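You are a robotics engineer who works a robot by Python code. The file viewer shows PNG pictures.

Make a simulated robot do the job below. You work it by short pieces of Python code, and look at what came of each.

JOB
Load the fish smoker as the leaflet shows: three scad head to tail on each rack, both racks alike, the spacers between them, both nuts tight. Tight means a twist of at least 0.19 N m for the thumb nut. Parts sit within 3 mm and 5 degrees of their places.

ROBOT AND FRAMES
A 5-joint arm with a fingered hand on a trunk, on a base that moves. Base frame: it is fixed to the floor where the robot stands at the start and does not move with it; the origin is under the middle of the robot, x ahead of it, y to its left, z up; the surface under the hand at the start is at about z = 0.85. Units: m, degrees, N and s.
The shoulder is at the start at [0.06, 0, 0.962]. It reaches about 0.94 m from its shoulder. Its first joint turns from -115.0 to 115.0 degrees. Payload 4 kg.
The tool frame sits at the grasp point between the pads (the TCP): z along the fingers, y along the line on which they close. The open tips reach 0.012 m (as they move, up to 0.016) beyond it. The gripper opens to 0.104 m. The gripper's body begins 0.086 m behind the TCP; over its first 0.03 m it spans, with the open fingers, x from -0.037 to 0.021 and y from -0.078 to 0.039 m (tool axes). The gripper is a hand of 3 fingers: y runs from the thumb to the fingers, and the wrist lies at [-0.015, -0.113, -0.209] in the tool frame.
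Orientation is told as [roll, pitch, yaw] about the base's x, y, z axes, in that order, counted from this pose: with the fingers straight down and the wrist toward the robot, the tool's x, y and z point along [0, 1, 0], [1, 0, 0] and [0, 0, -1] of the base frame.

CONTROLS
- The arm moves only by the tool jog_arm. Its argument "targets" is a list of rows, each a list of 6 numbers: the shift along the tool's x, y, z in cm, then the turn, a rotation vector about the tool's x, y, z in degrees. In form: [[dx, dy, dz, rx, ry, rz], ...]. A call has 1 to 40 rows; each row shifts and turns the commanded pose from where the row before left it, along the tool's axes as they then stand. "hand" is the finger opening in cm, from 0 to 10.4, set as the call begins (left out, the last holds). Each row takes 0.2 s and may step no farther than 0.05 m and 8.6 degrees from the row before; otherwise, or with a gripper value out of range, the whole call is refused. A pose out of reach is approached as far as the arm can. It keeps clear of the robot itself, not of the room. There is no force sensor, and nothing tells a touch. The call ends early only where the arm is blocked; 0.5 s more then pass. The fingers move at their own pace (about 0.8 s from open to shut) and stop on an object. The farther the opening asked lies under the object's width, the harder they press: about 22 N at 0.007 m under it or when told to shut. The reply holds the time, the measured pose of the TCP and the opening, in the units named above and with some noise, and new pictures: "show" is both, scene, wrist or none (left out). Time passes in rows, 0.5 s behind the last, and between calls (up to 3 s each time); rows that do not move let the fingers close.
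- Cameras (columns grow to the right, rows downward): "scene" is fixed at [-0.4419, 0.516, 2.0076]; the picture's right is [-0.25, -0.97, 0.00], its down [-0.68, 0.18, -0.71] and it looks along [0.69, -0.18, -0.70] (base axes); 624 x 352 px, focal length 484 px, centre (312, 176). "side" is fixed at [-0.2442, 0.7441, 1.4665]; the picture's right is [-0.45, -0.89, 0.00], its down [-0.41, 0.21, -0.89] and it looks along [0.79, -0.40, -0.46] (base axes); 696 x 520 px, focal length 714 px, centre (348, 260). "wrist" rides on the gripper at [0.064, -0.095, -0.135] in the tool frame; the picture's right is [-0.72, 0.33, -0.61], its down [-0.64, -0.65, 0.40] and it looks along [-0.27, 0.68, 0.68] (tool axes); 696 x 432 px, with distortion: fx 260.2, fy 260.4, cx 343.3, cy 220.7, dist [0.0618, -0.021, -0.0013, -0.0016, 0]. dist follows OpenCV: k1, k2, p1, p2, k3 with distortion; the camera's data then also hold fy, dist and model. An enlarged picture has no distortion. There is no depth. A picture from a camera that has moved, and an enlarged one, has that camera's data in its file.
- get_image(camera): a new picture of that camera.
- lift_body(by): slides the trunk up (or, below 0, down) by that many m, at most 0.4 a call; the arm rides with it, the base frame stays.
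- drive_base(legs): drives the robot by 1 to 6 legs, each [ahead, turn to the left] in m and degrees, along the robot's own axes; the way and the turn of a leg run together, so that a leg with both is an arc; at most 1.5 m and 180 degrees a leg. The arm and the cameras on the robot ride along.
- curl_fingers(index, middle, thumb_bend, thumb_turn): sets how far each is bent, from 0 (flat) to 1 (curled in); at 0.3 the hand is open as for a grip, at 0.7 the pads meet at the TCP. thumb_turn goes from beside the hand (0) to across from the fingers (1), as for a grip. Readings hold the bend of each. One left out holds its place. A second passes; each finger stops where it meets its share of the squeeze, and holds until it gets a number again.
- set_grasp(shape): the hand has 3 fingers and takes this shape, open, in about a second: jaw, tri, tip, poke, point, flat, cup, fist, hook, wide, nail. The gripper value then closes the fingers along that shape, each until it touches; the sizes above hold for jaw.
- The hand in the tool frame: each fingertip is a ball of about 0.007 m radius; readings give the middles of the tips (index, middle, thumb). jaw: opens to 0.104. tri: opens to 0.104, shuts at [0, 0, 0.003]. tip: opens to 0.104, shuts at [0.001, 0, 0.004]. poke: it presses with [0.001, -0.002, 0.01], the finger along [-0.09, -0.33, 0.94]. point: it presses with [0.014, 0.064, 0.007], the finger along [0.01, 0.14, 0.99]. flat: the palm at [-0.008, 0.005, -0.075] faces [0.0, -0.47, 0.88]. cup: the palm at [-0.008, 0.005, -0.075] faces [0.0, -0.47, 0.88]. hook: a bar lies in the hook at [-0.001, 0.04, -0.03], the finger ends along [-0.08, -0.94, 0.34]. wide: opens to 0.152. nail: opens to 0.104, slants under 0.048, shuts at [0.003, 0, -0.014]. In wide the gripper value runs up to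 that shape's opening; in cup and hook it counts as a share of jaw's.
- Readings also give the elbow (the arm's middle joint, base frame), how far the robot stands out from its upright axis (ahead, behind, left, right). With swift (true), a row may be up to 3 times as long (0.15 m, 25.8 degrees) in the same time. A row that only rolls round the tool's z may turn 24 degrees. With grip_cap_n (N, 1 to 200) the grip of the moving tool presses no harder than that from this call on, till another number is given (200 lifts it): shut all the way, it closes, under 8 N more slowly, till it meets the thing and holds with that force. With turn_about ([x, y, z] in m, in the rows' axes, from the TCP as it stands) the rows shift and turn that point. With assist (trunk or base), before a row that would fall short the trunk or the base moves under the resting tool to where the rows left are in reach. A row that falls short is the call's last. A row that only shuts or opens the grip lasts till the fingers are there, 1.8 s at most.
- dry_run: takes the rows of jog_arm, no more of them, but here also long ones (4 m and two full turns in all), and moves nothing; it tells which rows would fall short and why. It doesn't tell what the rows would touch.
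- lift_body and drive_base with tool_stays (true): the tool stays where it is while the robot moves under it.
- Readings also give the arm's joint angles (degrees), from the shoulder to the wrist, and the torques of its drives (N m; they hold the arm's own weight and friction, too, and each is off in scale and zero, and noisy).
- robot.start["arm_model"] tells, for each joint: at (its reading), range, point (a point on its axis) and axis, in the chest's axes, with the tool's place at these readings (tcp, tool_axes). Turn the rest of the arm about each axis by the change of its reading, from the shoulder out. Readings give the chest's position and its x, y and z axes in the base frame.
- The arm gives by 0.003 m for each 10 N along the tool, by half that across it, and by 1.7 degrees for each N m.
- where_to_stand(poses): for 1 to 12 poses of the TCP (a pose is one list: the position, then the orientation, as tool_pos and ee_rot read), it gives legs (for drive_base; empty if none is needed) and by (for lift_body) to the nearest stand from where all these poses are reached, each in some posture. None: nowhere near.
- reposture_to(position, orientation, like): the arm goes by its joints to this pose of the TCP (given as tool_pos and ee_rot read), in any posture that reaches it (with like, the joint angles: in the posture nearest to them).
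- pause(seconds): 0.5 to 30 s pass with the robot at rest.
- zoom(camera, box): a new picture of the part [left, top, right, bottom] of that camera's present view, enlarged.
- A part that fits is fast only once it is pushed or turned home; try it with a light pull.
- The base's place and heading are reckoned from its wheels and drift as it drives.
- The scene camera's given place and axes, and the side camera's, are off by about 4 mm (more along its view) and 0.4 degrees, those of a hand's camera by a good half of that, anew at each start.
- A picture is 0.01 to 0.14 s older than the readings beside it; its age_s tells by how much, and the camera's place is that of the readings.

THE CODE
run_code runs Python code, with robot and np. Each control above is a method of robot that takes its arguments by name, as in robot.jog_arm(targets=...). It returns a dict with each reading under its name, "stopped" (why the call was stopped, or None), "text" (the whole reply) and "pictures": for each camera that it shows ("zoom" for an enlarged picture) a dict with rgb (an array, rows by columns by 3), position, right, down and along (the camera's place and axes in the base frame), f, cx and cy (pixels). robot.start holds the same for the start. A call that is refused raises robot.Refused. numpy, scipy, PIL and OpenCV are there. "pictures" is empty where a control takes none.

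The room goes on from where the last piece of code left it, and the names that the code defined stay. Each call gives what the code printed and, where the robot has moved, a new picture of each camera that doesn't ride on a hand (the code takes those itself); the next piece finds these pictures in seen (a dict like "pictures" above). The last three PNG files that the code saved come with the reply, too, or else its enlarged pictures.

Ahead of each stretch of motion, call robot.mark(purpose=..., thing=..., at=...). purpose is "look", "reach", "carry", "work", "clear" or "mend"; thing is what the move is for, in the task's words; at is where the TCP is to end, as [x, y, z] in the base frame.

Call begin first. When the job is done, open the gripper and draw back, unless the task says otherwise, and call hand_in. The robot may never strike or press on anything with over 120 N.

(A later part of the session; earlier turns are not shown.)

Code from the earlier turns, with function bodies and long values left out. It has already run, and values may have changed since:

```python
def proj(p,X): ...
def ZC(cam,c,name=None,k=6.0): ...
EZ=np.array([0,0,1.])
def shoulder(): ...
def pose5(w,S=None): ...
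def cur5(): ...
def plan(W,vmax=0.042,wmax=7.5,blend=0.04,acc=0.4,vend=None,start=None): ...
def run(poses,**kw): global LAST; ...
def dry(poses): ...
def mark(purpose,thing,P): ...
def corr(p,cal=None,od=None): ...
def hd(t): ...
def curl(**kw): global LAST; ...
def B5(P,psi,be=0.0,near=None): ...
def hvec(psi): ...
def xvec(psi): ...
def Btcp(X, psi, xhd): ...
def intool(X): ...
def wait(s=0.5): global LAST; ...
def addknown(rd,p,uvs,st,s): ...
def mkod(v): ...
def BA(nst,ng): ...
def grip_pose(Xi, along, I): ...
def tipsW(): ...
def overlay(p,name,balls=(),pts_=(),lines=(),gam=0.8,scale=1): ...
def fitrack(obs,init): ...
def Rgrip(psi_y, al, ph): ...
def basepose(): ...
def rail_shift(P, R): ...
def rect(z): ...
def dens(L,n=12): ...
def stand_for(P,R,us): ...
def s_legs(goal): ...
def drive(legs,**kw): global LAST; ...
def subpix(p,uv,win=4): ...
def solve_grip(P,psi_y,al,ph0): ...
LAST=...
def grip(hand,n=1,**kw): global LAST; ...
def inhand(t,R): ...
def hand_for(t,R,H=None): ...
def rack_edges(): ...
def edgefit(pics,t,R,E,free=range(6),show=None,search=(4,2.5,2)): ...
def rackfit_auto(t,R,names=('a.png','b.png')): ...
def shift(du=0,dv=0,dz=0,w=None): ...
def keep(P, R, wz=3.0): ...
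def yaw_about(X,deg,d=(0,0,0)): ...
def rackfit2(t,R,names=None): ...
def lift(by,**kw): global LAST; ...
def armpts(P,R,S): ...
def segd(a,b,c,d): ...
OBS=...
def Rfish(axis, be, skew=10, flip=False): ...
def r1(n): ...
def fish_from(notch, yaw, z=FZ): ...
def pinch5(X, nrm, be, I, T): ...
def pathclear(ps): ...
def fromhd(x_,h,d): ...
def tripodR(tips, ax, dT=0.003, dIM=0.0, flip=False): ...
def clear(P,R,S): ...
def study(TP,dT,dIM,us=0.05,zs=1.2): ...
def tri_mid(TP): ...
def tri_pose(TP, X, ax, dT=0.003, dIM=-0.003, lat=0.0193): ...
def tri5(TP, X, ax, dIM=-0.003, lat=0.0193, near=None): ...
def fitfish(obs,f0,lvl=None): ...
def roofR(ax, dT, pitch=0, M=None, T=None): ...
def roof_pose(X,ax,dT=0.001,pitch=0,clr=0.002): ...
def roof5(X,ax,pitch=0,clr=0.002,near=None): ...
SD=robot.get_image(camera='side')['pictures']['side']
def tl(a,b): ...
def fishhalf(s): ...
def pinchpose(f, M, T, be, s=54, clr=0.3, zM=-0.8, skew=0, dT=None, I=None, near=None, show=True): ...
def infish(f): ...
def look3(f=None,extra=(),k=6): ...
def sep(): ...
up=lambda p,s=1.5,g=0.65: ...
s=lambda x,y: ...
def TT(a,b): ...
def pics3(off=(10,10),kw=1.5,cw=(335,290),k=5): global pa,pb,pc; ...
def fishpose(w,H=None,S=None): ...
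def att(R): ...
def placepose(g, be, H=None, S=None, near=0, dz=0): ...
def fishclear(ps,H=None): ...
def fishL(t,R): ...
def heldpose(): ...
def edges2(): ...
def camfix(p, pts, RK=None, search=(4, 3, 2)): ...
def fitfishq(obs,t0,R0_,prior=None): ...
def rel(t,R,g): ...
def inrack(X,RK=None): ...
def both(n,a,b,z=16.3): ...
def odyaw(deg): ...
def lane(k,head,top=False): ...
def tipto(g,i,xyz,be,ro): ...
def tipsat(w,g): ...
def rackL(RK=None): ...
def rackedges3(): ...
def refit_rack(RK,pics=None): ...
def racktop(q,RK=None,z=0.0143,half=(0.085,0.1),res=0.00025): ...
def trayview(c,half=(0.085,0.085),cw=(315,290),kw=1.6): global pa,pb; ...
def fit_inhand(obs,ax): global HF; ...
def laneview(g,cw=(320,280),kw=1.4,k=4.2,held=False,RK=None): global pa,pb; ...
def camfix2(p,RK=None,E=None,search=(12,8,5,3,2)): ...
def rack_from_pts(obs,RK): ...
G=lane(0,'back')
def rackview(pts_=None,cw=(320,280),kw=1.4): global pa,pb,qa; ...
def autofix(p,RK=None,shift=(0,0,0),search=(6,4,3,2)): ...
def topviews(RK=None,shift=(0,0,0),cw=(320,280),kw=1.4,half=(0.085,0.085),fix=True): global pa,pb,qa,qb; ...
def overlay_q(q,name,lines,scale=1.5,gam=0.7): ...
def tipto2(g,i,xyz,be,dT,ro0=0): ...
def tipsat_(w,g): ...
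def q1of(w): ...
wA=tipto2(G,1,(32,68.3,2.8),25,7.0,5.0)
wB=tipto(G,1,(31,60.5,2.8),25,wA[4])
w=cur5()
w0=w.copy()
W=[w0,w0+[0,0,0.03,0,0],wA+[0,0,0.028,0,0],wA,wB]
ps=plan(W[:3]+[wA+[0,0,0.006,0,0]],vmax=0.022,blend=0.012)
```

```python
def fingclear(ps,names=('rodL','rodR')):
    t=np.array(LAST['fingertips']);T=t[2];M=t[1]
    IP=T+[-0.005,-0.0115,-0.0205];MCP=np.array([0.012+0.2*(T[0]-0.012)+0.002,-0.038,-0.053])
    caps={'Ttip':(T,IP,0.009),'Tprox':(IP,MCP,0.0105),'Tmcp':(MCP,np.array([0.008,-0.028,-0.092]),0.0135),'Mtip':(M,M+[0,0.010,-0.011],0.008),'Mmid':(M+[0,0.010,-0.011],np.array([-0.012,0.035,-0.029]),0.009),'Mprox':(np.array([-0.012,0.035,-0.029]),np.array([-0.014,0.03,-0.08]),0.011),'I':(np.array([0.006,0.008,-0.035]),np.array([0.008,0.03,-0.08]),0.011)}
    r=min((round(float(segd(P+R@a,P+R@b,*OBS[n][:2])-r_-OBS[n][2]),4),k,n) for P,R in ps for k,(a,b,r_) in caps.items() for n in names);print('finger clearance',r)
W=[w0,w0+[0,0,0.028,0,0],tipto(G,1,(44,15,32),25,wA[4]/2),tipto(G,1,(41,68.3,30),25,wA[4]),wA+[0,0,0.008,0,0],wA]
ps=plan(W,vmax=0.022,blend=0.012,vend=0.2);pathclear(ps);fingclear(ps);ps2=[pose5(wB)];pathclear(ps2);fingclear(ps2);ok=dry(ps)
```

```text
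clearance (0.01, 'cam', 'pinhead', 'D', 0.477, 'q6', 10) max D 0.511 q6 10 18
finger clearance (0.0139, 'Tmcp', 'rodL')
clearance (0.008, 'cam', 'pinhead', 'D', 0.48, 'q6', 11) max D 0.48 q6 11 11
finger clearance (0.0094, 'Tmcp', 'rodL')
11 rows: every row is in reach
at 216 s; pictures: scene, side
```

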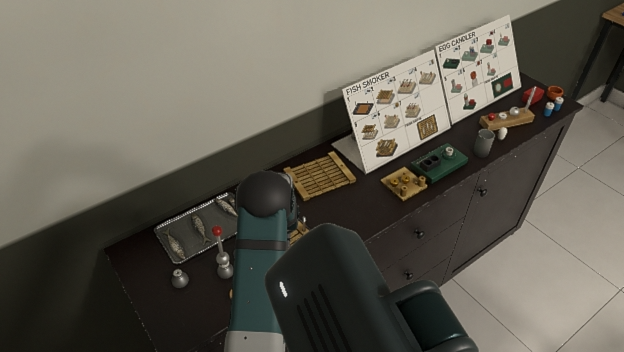

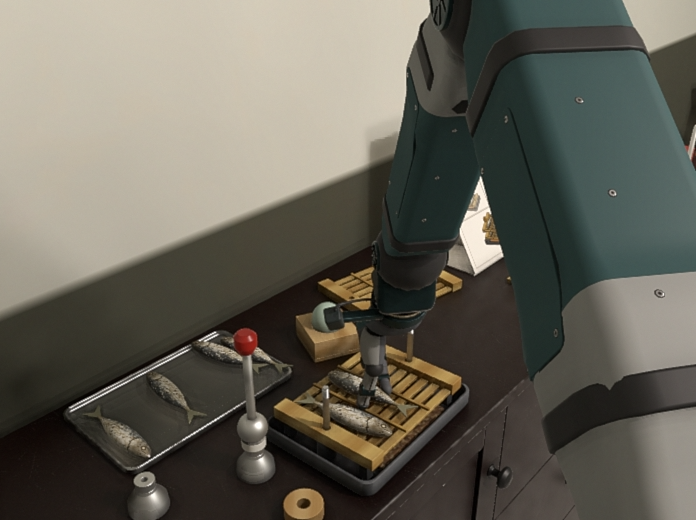

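```python
be=28
wA=tipto2(G,1,(33,68.3,2.8),be,7.0,5.0);wB=tipto(G,1,(32,60.5,2.8),be,wA[4])
W=[w0,w0+[0,0,0.028,0,0],tipto(G,1,(44,15,34),be,wA[4]/2),tipto(G,1,(40,68.3,30),be,wA[4]),wA+[0,0,0.008,0,0],wA]
ps=plan(W,vmax=0.022,blend=0.012,vend=0.2);pathclear(ps);fingclear(ps);pathclear([pose5(wB)]);fingclear([pose5(wB)])
mark('mend','scad 2',wB)
if dry(ps):
    run(ps);print(infish(G));run(plan([wB],vmax=0.004));print(infish(G))
topviews(fix=False,cw=(400,280),kw=1.3)
```

```text
clearance (0.012, 'cam', 'pinhead', 'D', 0.466, 'q6', 6) max D 0.5 q6 6 15
finger clearance (0.0136, 'Tmcp', 'rodL')
clearance (0.009, 'thumb', 'rodL', 'D', 0.469, 'q6', 6) max D 0.469 q6 6 6
finger clearance (0.0089, 'Tmcp', 'rodL')
11 rows: every row is in reach
t 218.1 stopped None | true [0.3919 0.4753 0.9009] uv [0.5422 0.2924] rpy [  6.7   9.6 -19.7] | err mm [ 0.2 -0.2  0.5] deg [-0.1 -0.   0.3]
   w 0.0486 bend [1.0, 0.71, 0.67, 0.85] tips [[0.0058, -0.0048, -0.0586], [-0.0097, 0.0075, 0.0007], [0.0263, -0.0155, 0.0018]] q [101.5  43.8 108.6  -0.5  14.2] tq [ -0.42 -16.33  -3.85  -0.53   0.1 ] trunk [-0.714, 0.276]
[[ 37.7  75.4  65.2]
 [ 33.2  68.    3.3]
 [ 42.5 109.1  10.2]]
t 219.5 stopped None | true [0.3934 0.468  0.9009] uv [0.5408 0.2852] rpy [  6.7   9.6 -20.8] | err mm [-0.8 -0.   0.5] deg [-0.1 -0.  -0. ]
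   w 0.0486 bend [1.0, 0.71, 0.67, 0.85] tips [[0.0058, -0.0048, -0.0586], [-0.0097, 0.0075, 0.0007], [0.0263, -0.0155, 0.0018]] q [102.2  44.2 107.9  -0.1  14.5] tq [  0.19 -16.02  -4.5   -0.38   0.03] trunk [-0.714, 0.276]
[[ 35.9  68.2  65.2]
 [ 31.2  60.8   3.3]
 [ 41.4 101.8  10.2]]
at 220 s; pictures: scene, side, a.png, b.png
```

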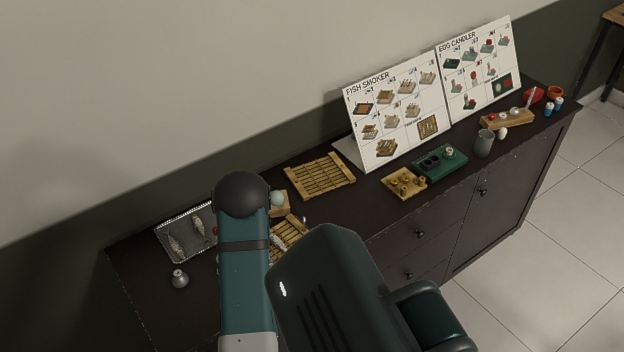

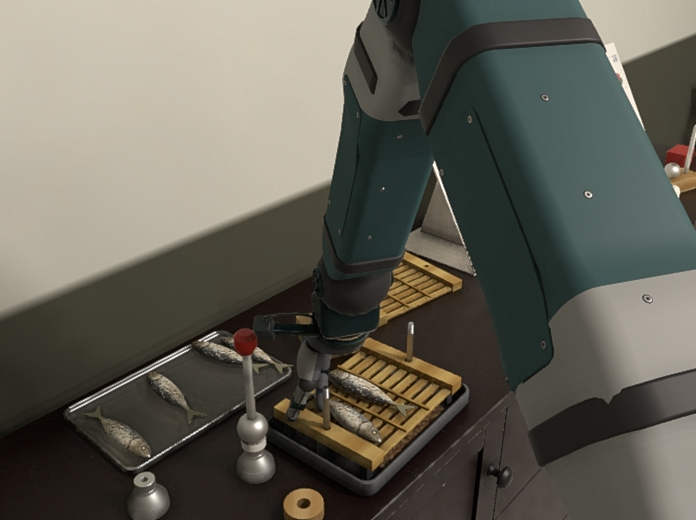

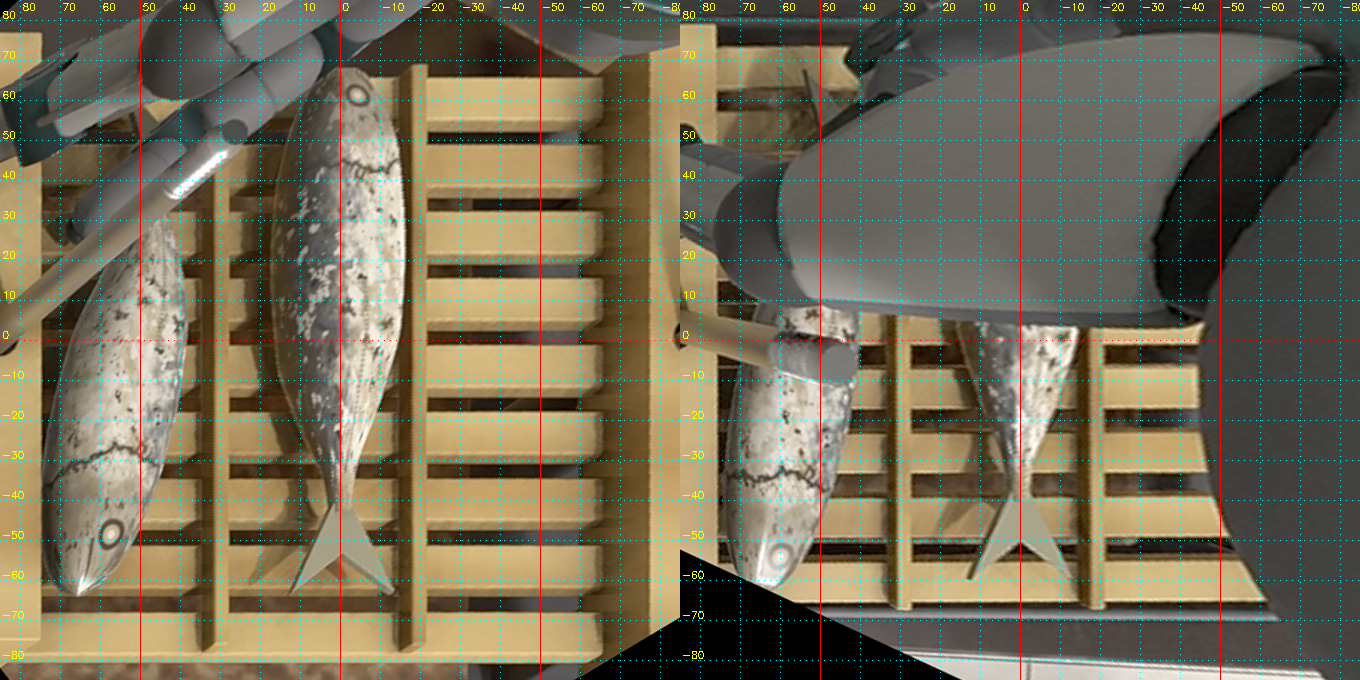

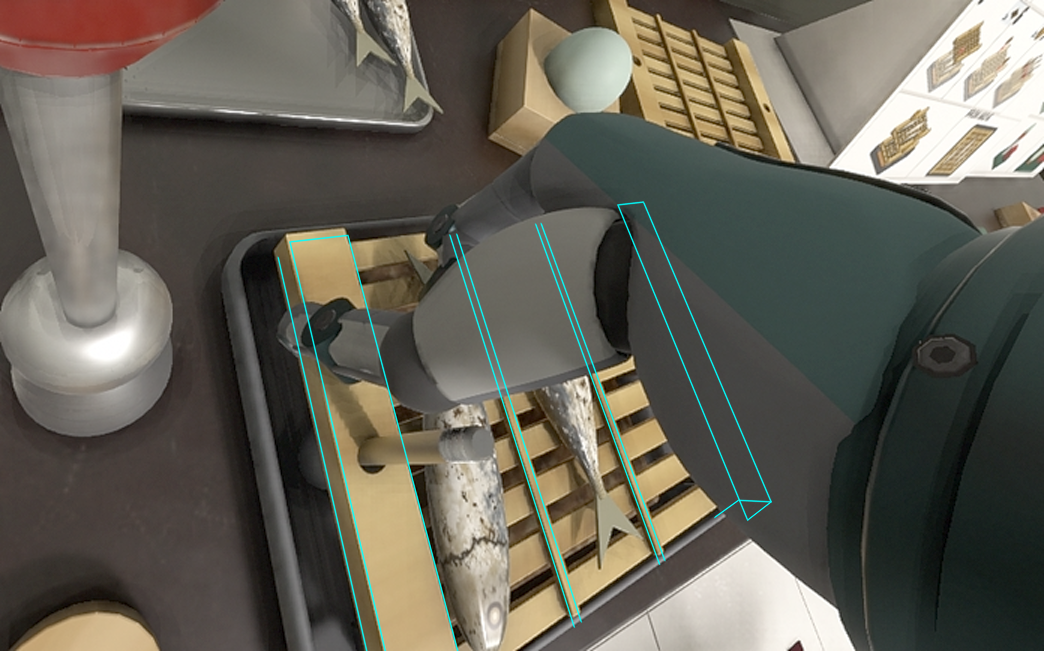

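```python
be=28
wA=tipto2(G,2,(-22,71.5,12.5),be,4.5,5.0);wB=tipto(G,2,(-22,68,9.5),be,wA[4])
print(wA,tipsat(wA,G).tolist(),tipsat(wB,G).tolist())
w=cur5();w0=w.copy();w0[:3]+=0.002*xvec(24.8)+0.004*EZ
W=[w0,w0+[0,0,0.028,0,0],tipto(G,2,(42,52,40),be,w[4]-4),tipto(G,2,(-24,52,38),be,wA[4]),wA+[0,0,0.016,0,0],wA]
ps=plan(W,vmax=0.024,blend=0.012,vend=0.2);pathclear(ps);fingclear(ps);print(max(q1of(k) for k in W))
if dry(ps):
    run(ps);print(infish(G));run(plan([wB],vmax=0.002));print(infish(G))
topviews(fix=False,cw=(340,280),kw=1.3)
```

```text
[ 0.3488  0.4139  0.9049 28.      6.561 ] [[-25.0, 40.6, 69.2], [-31.9, 30.2, 8.0], [-22.0, 71.5, 12.5]] [[-25.1, 37.1, 66.2], [-32.1, 26.7, 5.0], [-22.0, 68.0, 9.5]]
clearance (0.011, 'thumb', 'rodL', 'D', 0.468, 'q6', 6) max D 0.485 q6 3 12
finger clearance (0.0118, 'Tmcp', 'rodL')
110.5
11 rows: every row is in reach
t 222.0 stopped None | true [0.3477 0.4131 0.9053] uv [0.4778 0.2516] rpy [  3.2   9.  -20.8] | err mm [-1.1 -0.7  0.4] deg [ 0.  -0.2 -0.1]
   w 0.0486 bend [1.0, 0.71, 0.67, 0.85] tips [[0.0058, -0.0048, -0.0586], [-0.0097, 0.0075, 0.0007], [0.0263, -0.0155, 0.0018]] q [108.7  40.3 115.4  -3.9   6.5] tq [  0.03 -15.43  -3.79  -0.41   0.07] trunk [-0.714, 0.276]
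[[-26.5  40.5  69.6]
 [-33.2  30.    8.4]
 [-23.3  71.3  12.9]]
t 223.5 stopped None | true [0.3492 0.4122 0.903 ] uv [0.4789 0.2501] rpy [  3.    9.  -20.8] | err mm [-0.9  1.6  1.1] deg [-0.2 -0.1  0.2]
   w 0.0486 bend [1.0, 0.71, 0.66, 0.83] tips [[0.0058, -0.0048, -0.0586], [-0.0097, 0.0075, 0.0007], [0.0285, -0.0147, 0.0006]] q [108.8  40.8 114.9  -3.7   6.4] tq [  0.42 -14.45  -3.83  -0.51   0.05] trunk [-0.714, 0.276]
[[-25.3  39.1  67.3]
 [-32.2  28.5   6.1]
 [-20.1  70.6  11.7]]
at 223 s; pictures: scene, side, a.png, b.png
```

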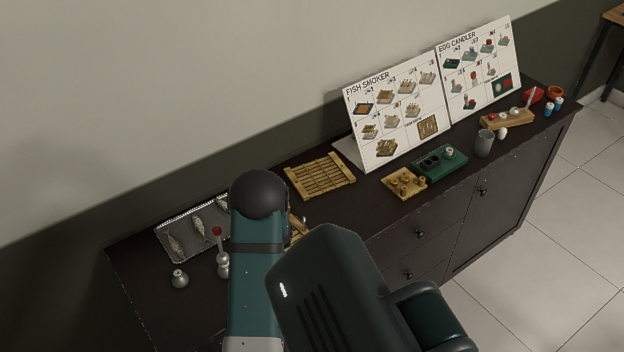

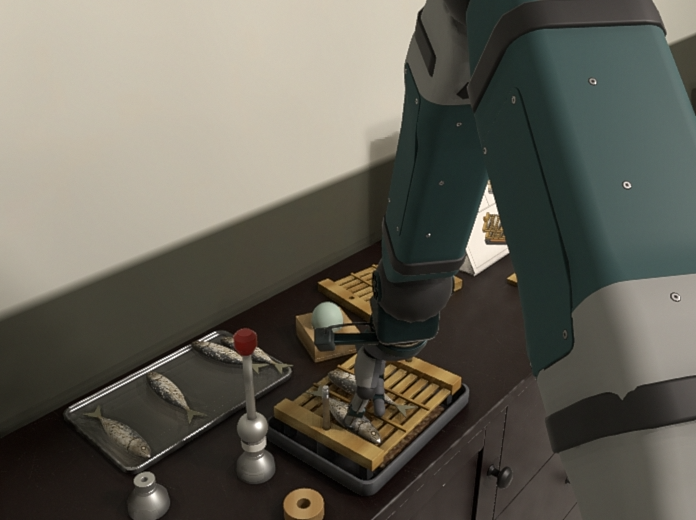

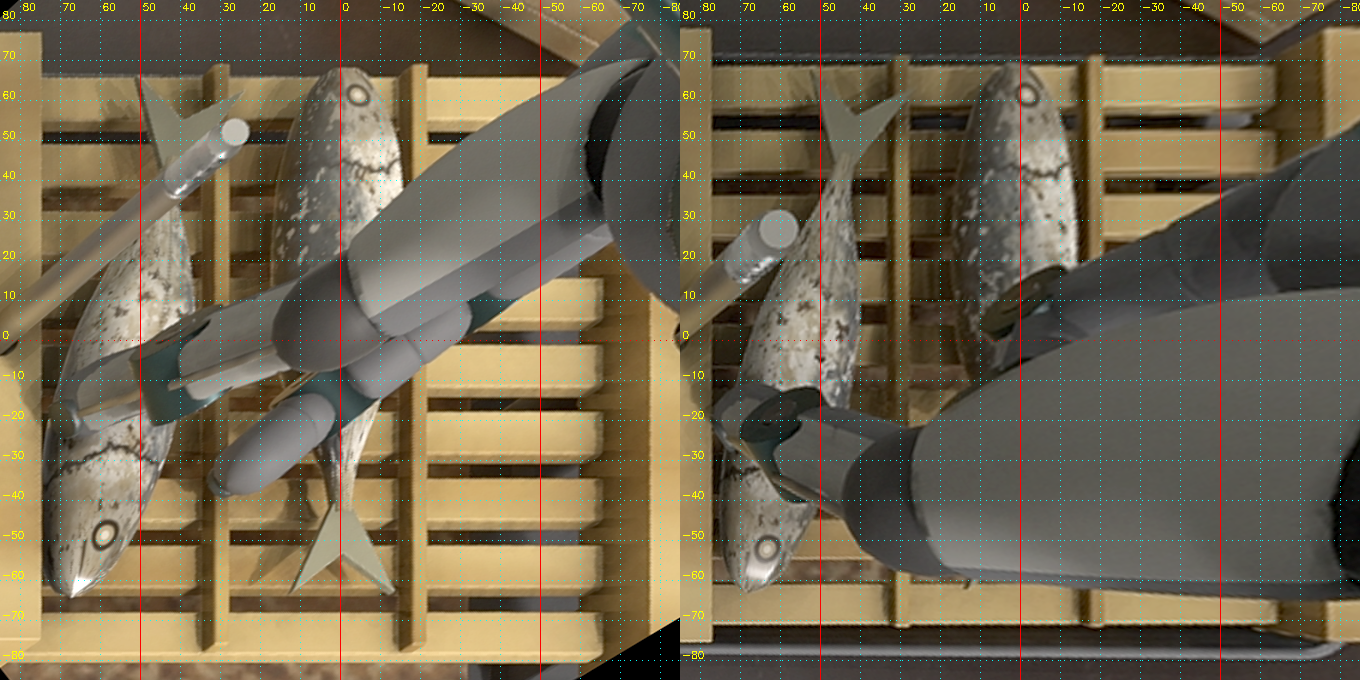

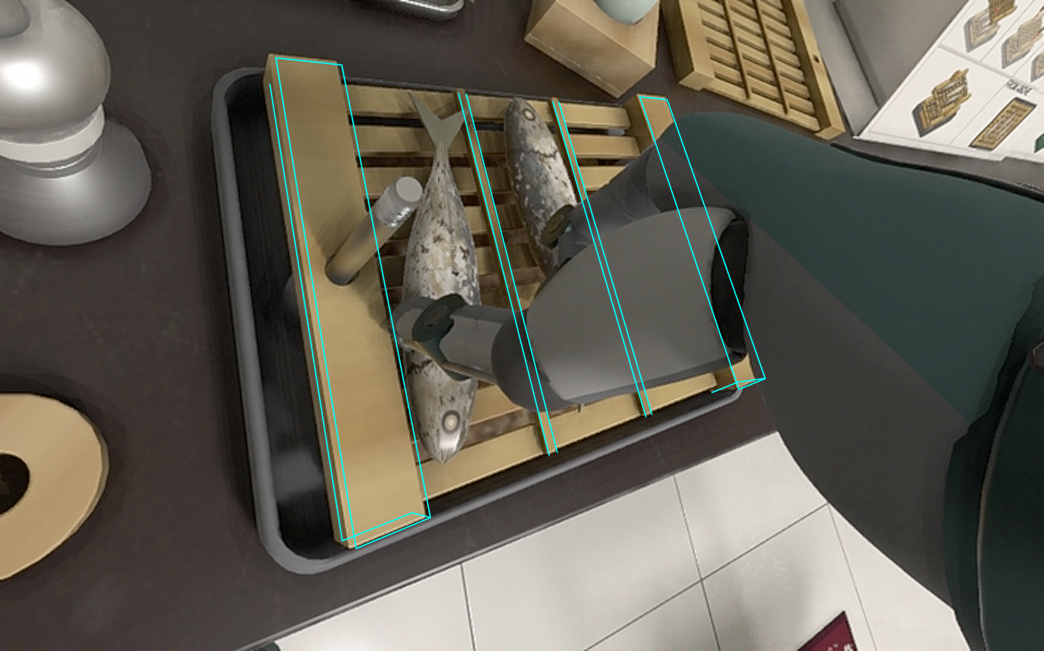

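```python
be=30
wA=tipto2(G,1,(37,31,3.8),be,8.0,10.0);wB=tipto(G,1,(37,44,3.8),be,wA[4])
print(wA,tipsat(wA,G).tolist(),tipsat(wB,G).tolist())
w=cur5();w0=w.copy();w0[:3]+=0.003*xvec(24.8)+0.005*EZ
W=[w0,tipto(G,2,(-22,66,36),be,w[4]),tipto(G,2,(-10,52,40),be,w[4]),tipto(G,2,(44,52,40),be,wA[4]),wA+[0,0,0.024,0,0],wA]
ps=plan(W,vmax=0.024,blend=0.012,vend=0.2);pathclear(ps);fingclear(ps);pathclear([pose5(wB)]);fingclear([pose5(wB)])
if dry(ps):
    run(ps);print(infish(G))
topviews(fix=False,cw=(360,280),kw=1.3)
```

```text
[ 0.4115  0.4435  0.9013 30.     14.867 ] [[40.1, 39.1, 65.7], [37.0, 31.0, 3.8], [50.9, 72.2, 11.8]] [[39.9, 52.1, 65.7], [37.0, 44.0, 3.8], [50.1, 85.4, 11.8]]
clearance (0.01, 'cam', 'pinhead', 'D', 0.482, 'q6', 5) max D 0.482 q6 2 8
finger clearance (0.0131, 'Ttip', 'rodL')
clearance (0.008, 'cam', 'pinhead', 'D', 0.475, 'q6', 4) max D 0.475 q6 4 4
finger clearance (0.0098, 'Tmcp', 'rodL')
9 rows: every row is in reach
t 225.8 stopped None | true [0.411  0.4448 0.9006] uv [0.5484 0.257 ] rpy [  7.4   7.8 -23.1] | err mm [-0.5  1.3 -0.7] deg [-0.   0.   0.1]
   w 0.0489 bend [1.0, 0.71, 0.67, 0.85] tips [[0.0058, -0.0048, -0.0586], [-0.0097, 0.0075, 0.0007], [0.0257, -0.0147, 0.0021]] q [104.4  45.7 105.1  -0.8  14.9] tq [  0.12 -17.    -4.3   -0.56   0.07] trunk [-0.714, 0.276]
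[[40.2 40.4 65.1]
 [37.1 32.3  3.1]
 [48.8 72.   9.3]]
at 226 s; pictures: scene, side, a.png, b.png
```

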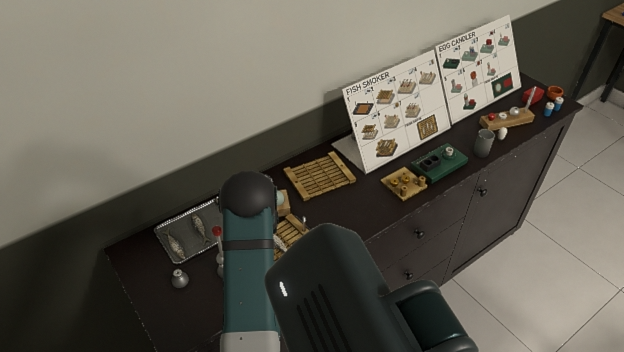

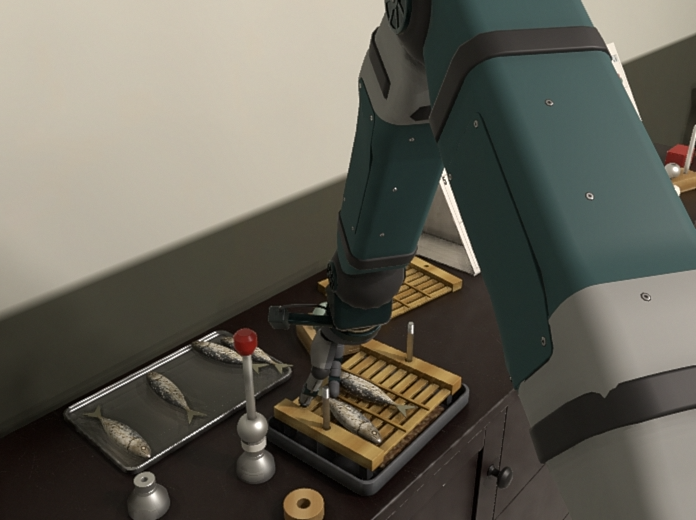

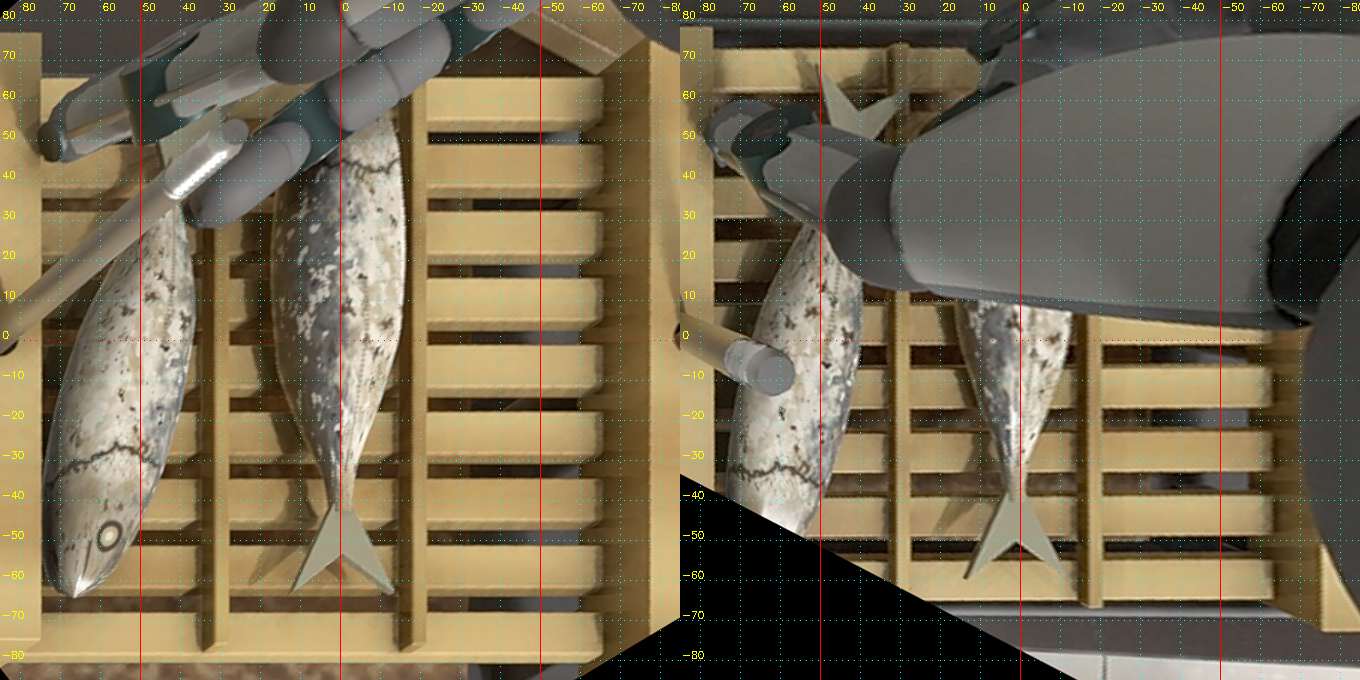

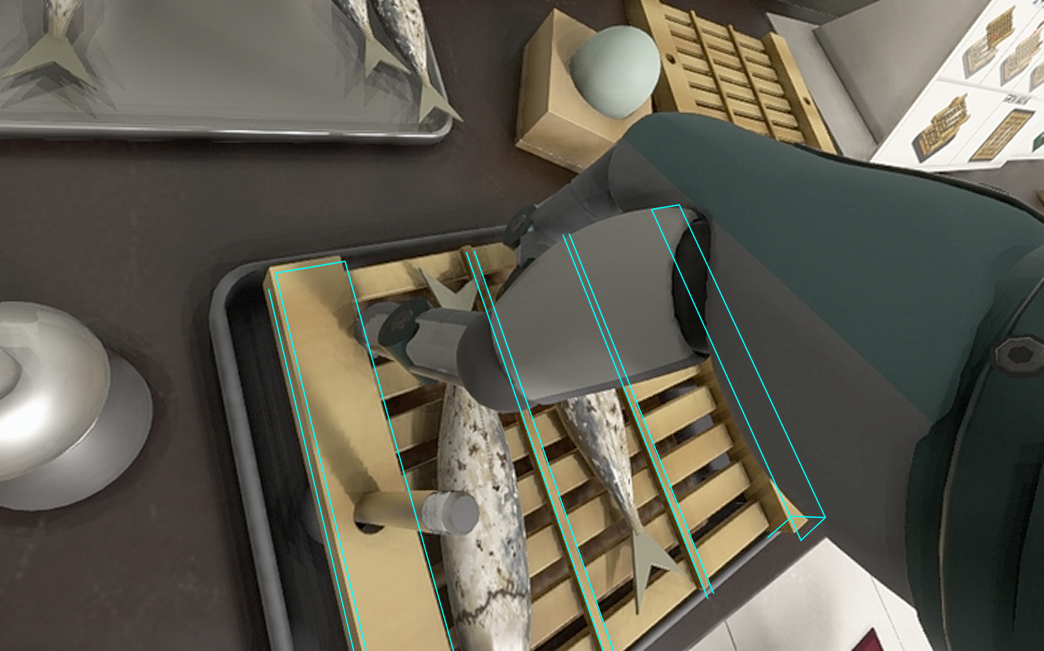

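```python
curl(thumb_bend=0.755,thumb_turn=0.795);print(infish(G))
w=cur5();wB=tipto(G,1,(35.5,43,4.2),w[3],w[4]);print(tipsat(wB,G));pathclear([pose5(wB)])
if infish(G)[2,2]>12.3:
    run(plan([wB],vmax=0.003));print(infish(G))
topviews(fix=False,cw=(360,280),kw=1.3)
```

```text
bend [1.0, 0.71, 0.81, 0.83] w 0.0441 stopped None tips [[0.0058, -0.0048, -0.0586], [-0.0097, 0.0075, 0.0007], [0.0251, -0.0001, -0.002]]
   x,h,d [[5.8, 31.4, -49.7], [-9.7, 5.6, 5.1], [25.1, 1.1, -1.7]]
[[40.4 40.4 65. ]
 [37.3 32.3  3. ]
 [58.3 60.  11.2]]
[[38.4 51.1 66.1]
 [35.5 43.   4.2]
 [56.1 71.  12.3]]
clearance (0.009, 'cam', 'pinhead', 'D', 0.474, 'q6', 4) max D 0.474 q6 4 4
at 227 s; pictures: scene, side, a.png, b.png
```

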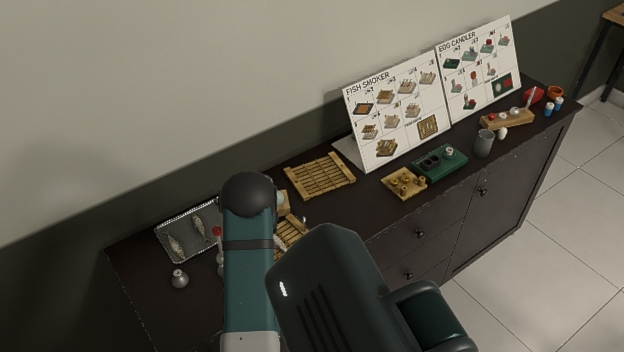

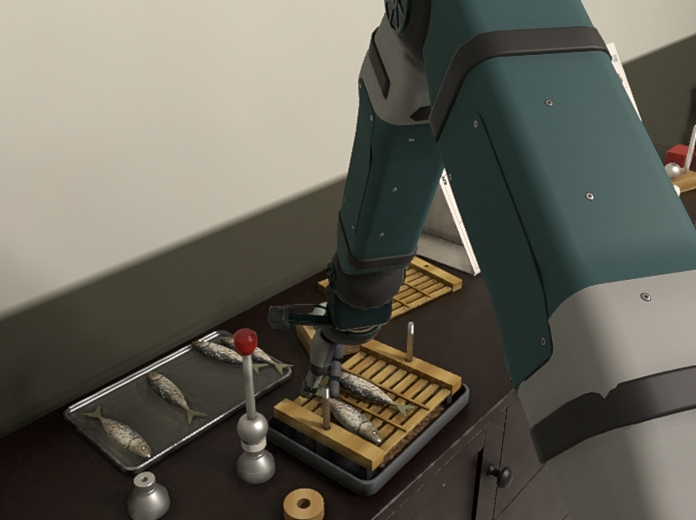

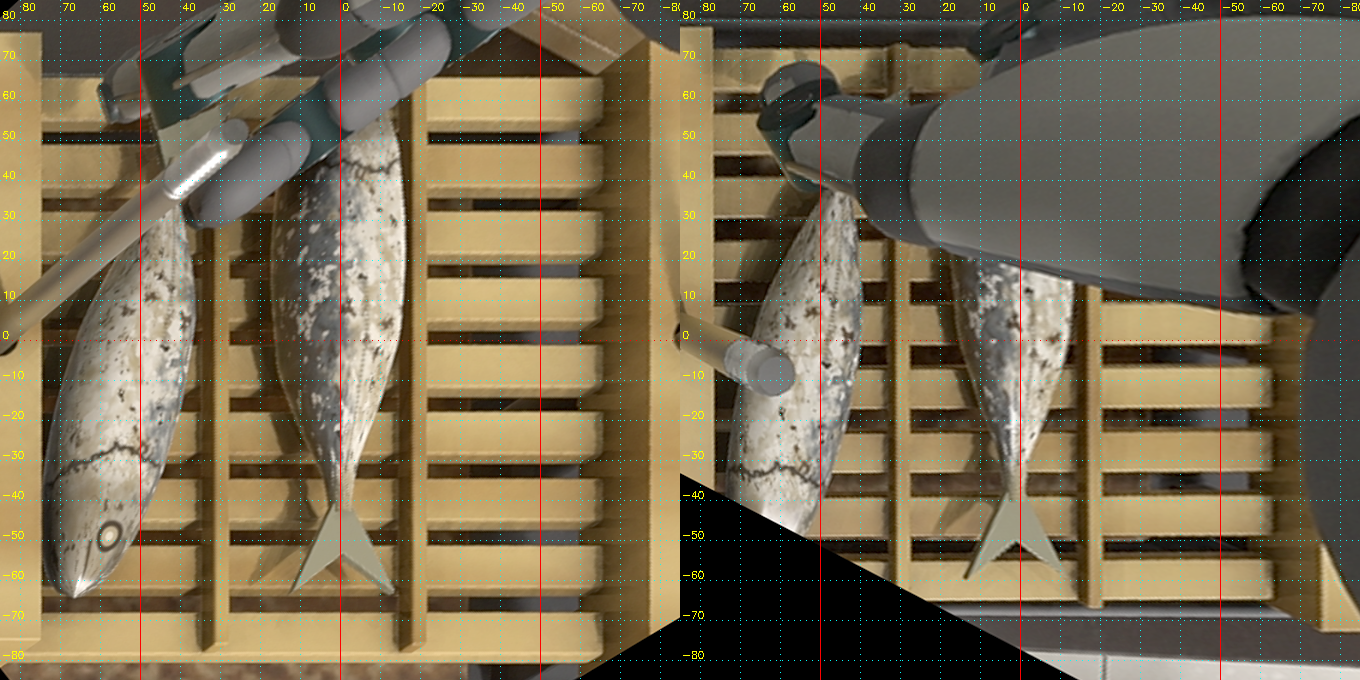

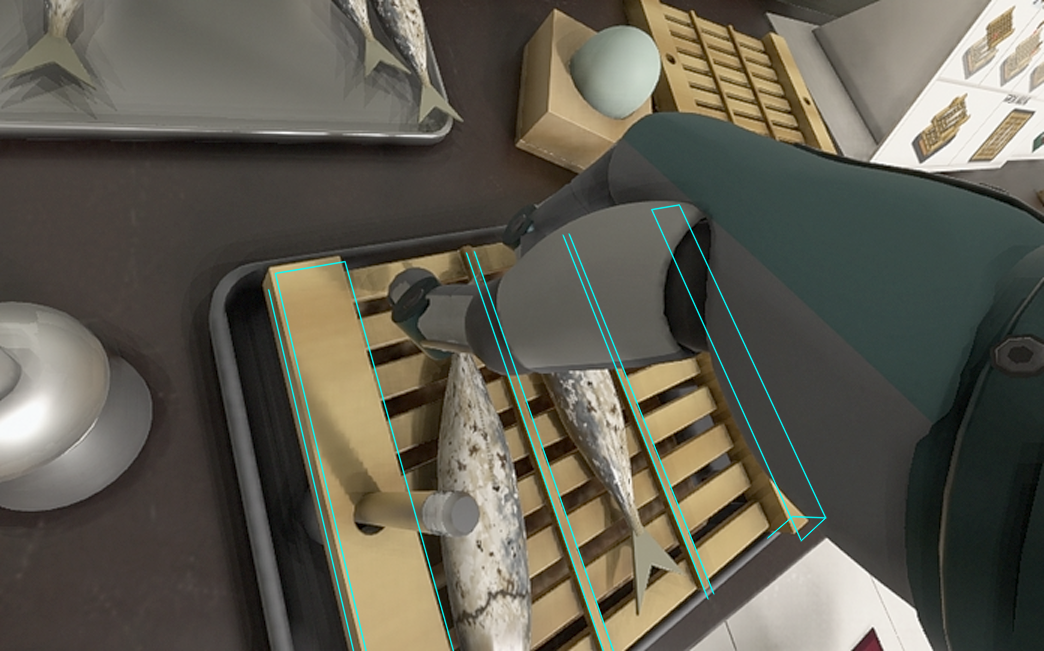

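```python
run(plan([wB],vmax=0.003));print(infish(G))
topviews(fix=False,cw=(360,280),kw=1.3)
```

```text
t 228.4 stopped None | true [0.4041 0.4539 0.9014] uv [0.5454 0.2681] rpy [  7.5   7.8 -22.6] | err mm [-0.9  0.2 -0.3] deg [ 0.1  0.  -0.3]
   w 0.0409 bend [1.0, 0.71, 0.8, 0.82] tips [[0.0058, -0.0048, -0.0586], [-0.0097, 0.0075, 0.0007], [0.0239, 0.0039, -0.0071]] q [103.6  44.8 106.9  -1.7  15.1] tq [ -0.14 -16.85  -3.83  -0.41   0.13] trunk [-0.714, 0.276]
[[37.7 51.6 65.8]
 [34.8 43.6  3.9]
 [57.2 66.8 16.4]]
at 228 s; pictures: scene, side, a.png, b.png
```

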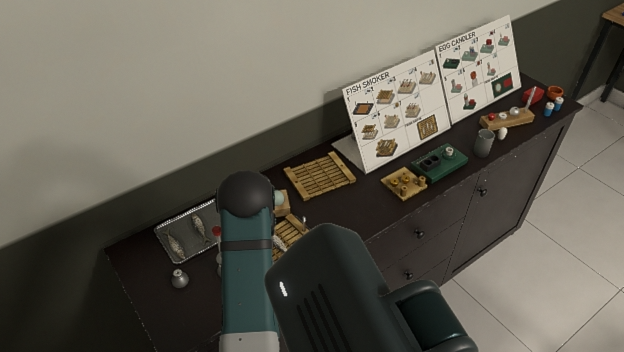

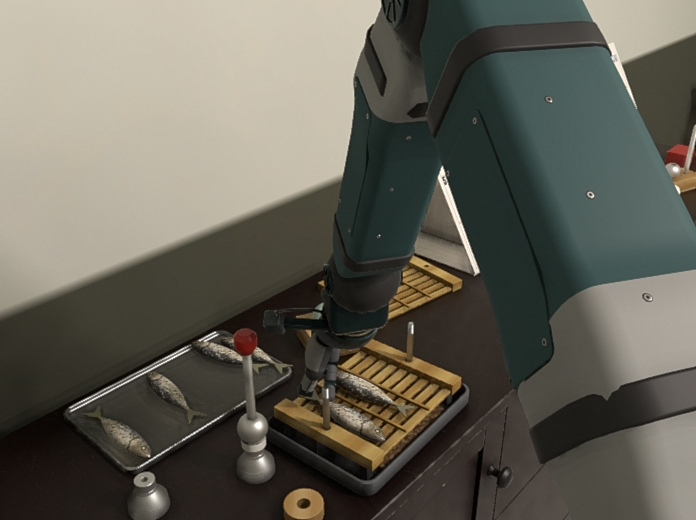

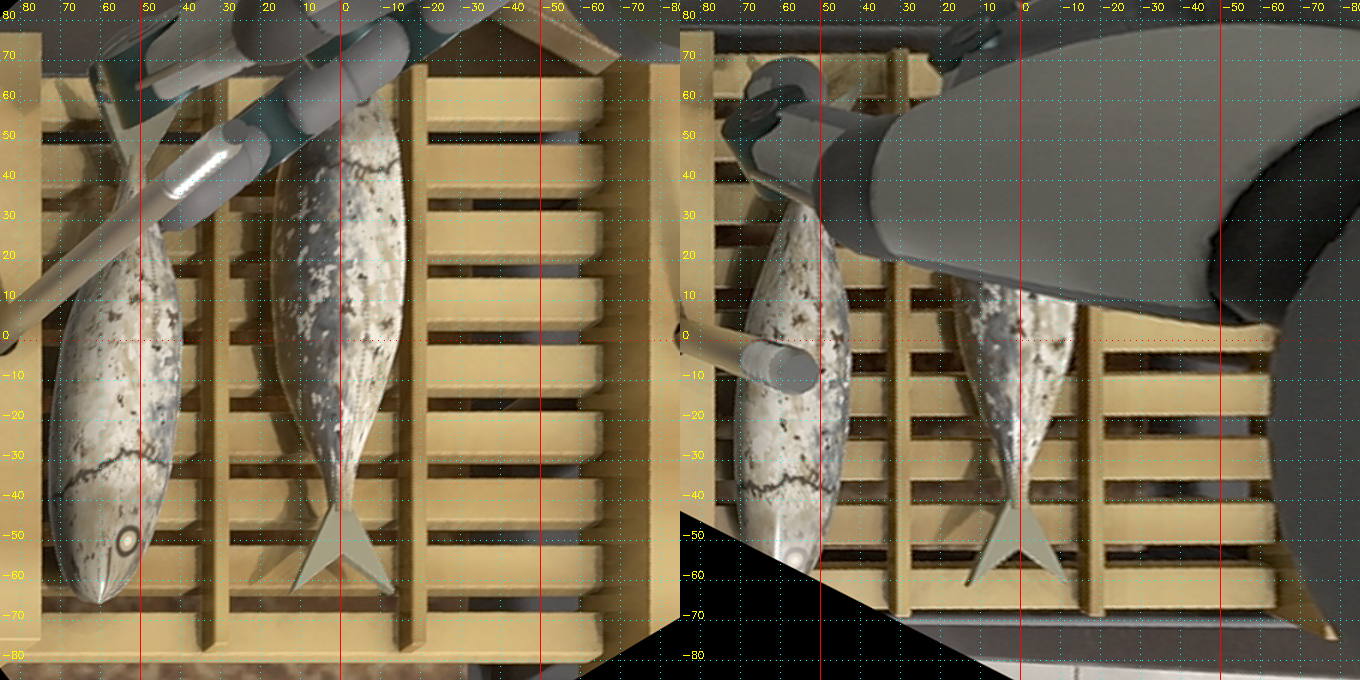

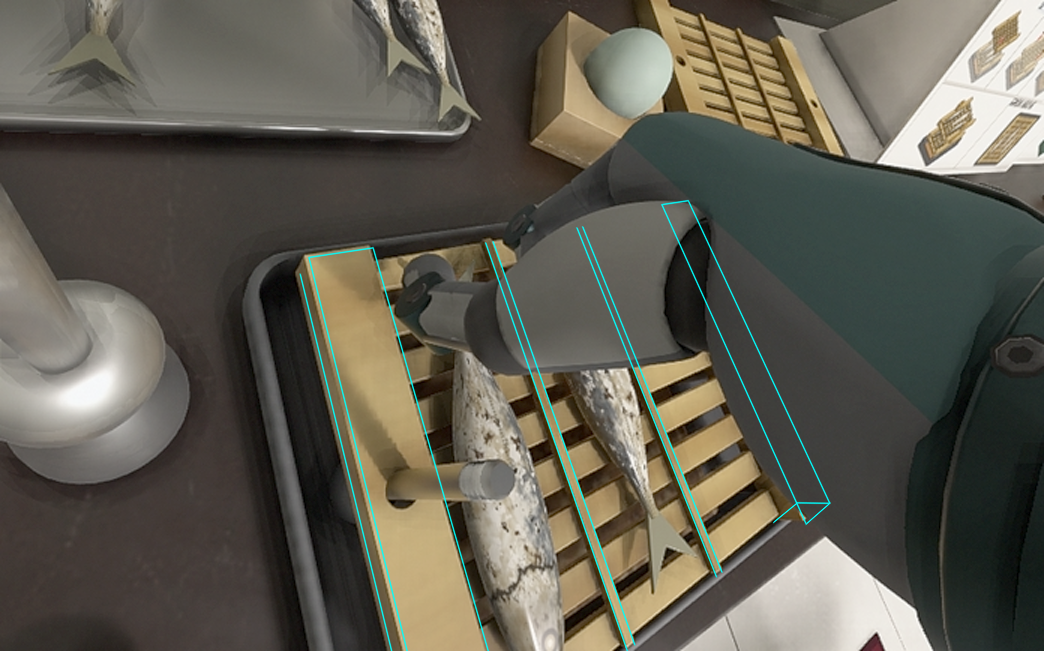

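```python
w=cur5();wB=tipto(G,1,(35.5,46.5,4.2),w[3],w[4])
run(plan([wB],vmax=0.003))
be=38
wA=tipto2(G,1,(-59,70.3,5.5),be,10.0,10.0);print(wA,tipsat(wA,G).tolist(),q1of(wA))
w0=tipto(G,1,(35.5,43,9),w[3],w[4])
W=[w0,tipto(G,1,(30,18,34),32,w[4]),tipto(G,1,(-55,20,36),be,wA[4]),wA+[0,0,0.028,0,0],wA+[0,0,0.009,0,0]]
ps=plan(W,vmax=0.028,blend=0.015,vend=0.2);pathclear(ps);fingclear(ps);print([q1of(k) for k in W])
ok=dry(ps)
```

```text
t 229.6 stopped None | true [0.4015 0.4573 0.9027] uv [0.5443 0.2722] rpy [  7.6   7.7 -22.2] | err mm [-1.9  0.4  1. ] deg [ 0.1 -0.1 -0.2]
   w 0.0409 bend [1.0, 0.71, 0.8, 0.82] tips [[0.0058, -0.0048, -0.0586], [-0.0097, 0.0075, 0.0007], [0.0239, 0.0039, -0.0071]] q [103.2  44.6 107.5  -2.   15. ] tq [  0.02 -16.27  -3.74  -0.51   0.11] trunk [-0.714, 0.276]
[ 0.3067  0.4389  0.9013 38.      6.3027] [[-60.6, 87.7, 65.5], [-59.0, 70.3, 5.5], [-38.9, 96.8, 15.5]] 107.1
clearance (0.013, 'cam', 'pinhead', 'D', 0.473, 'q6', 5) max D 0.473 q6 -19 5
finger clearance (0.0103, 'Tmcp', 'rodL')
[103.7, 106.0, 111.2, 107.1, 107.1]
10 rows: every row is in reach
at 230 s; pictures: scene, side
```

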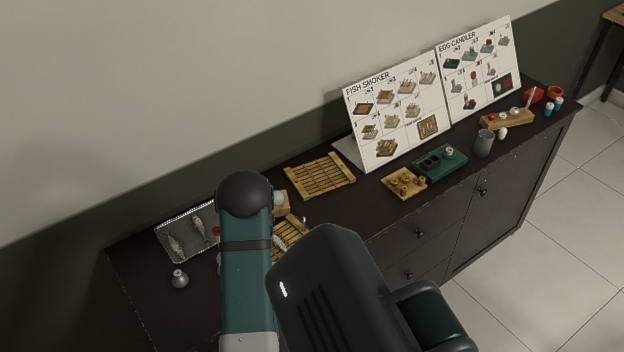

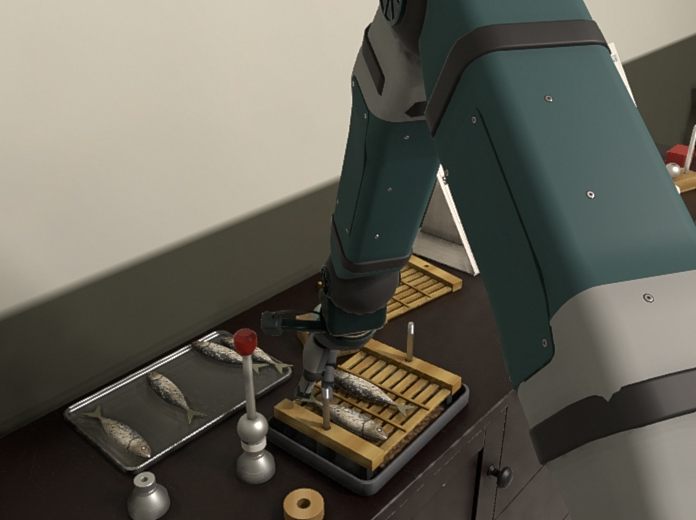

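```python
run(ps);print(infish(G));topviews(fix=False,cw=(360,280),kw=1.3)
a=ZC('side',proj(corr(SD),tipsW()[1])[0],None,k=6);overlay(a,'c.png',balls=tipsW()[1:],lines=rackL(),scale=1.3)
```

```text
t 232.0 stopped None | true [0.306  0.4378 0.9117] uv [0.4485 0.2901] rpy [  3.7  -0.5 -18.8] | err mm [-0.7 -1.1  1.4] deg [-0.1  0.4  0. ]
   w 0.0409 bend [1.0, 0.71, 0.8, 0.82] tips [[0.0058, -0.0048, -0.0586], [-0.0097, 0.0075, 0.0007], [0.0239, 0.0039, -0.0071]] q [107.   35.8 131.1 -24.6   6.1] tq [  0.45 -12.42  -2.85  -0.61   0.08] trunk [-0.714, 0.276]
[[-61.3  86.9  76. ]
 [-60.   69.6  15.9]
 [-39.9  96.1  25.8]]
at 232 s; pictures: scene, side, a.png, b.png, c.png
```

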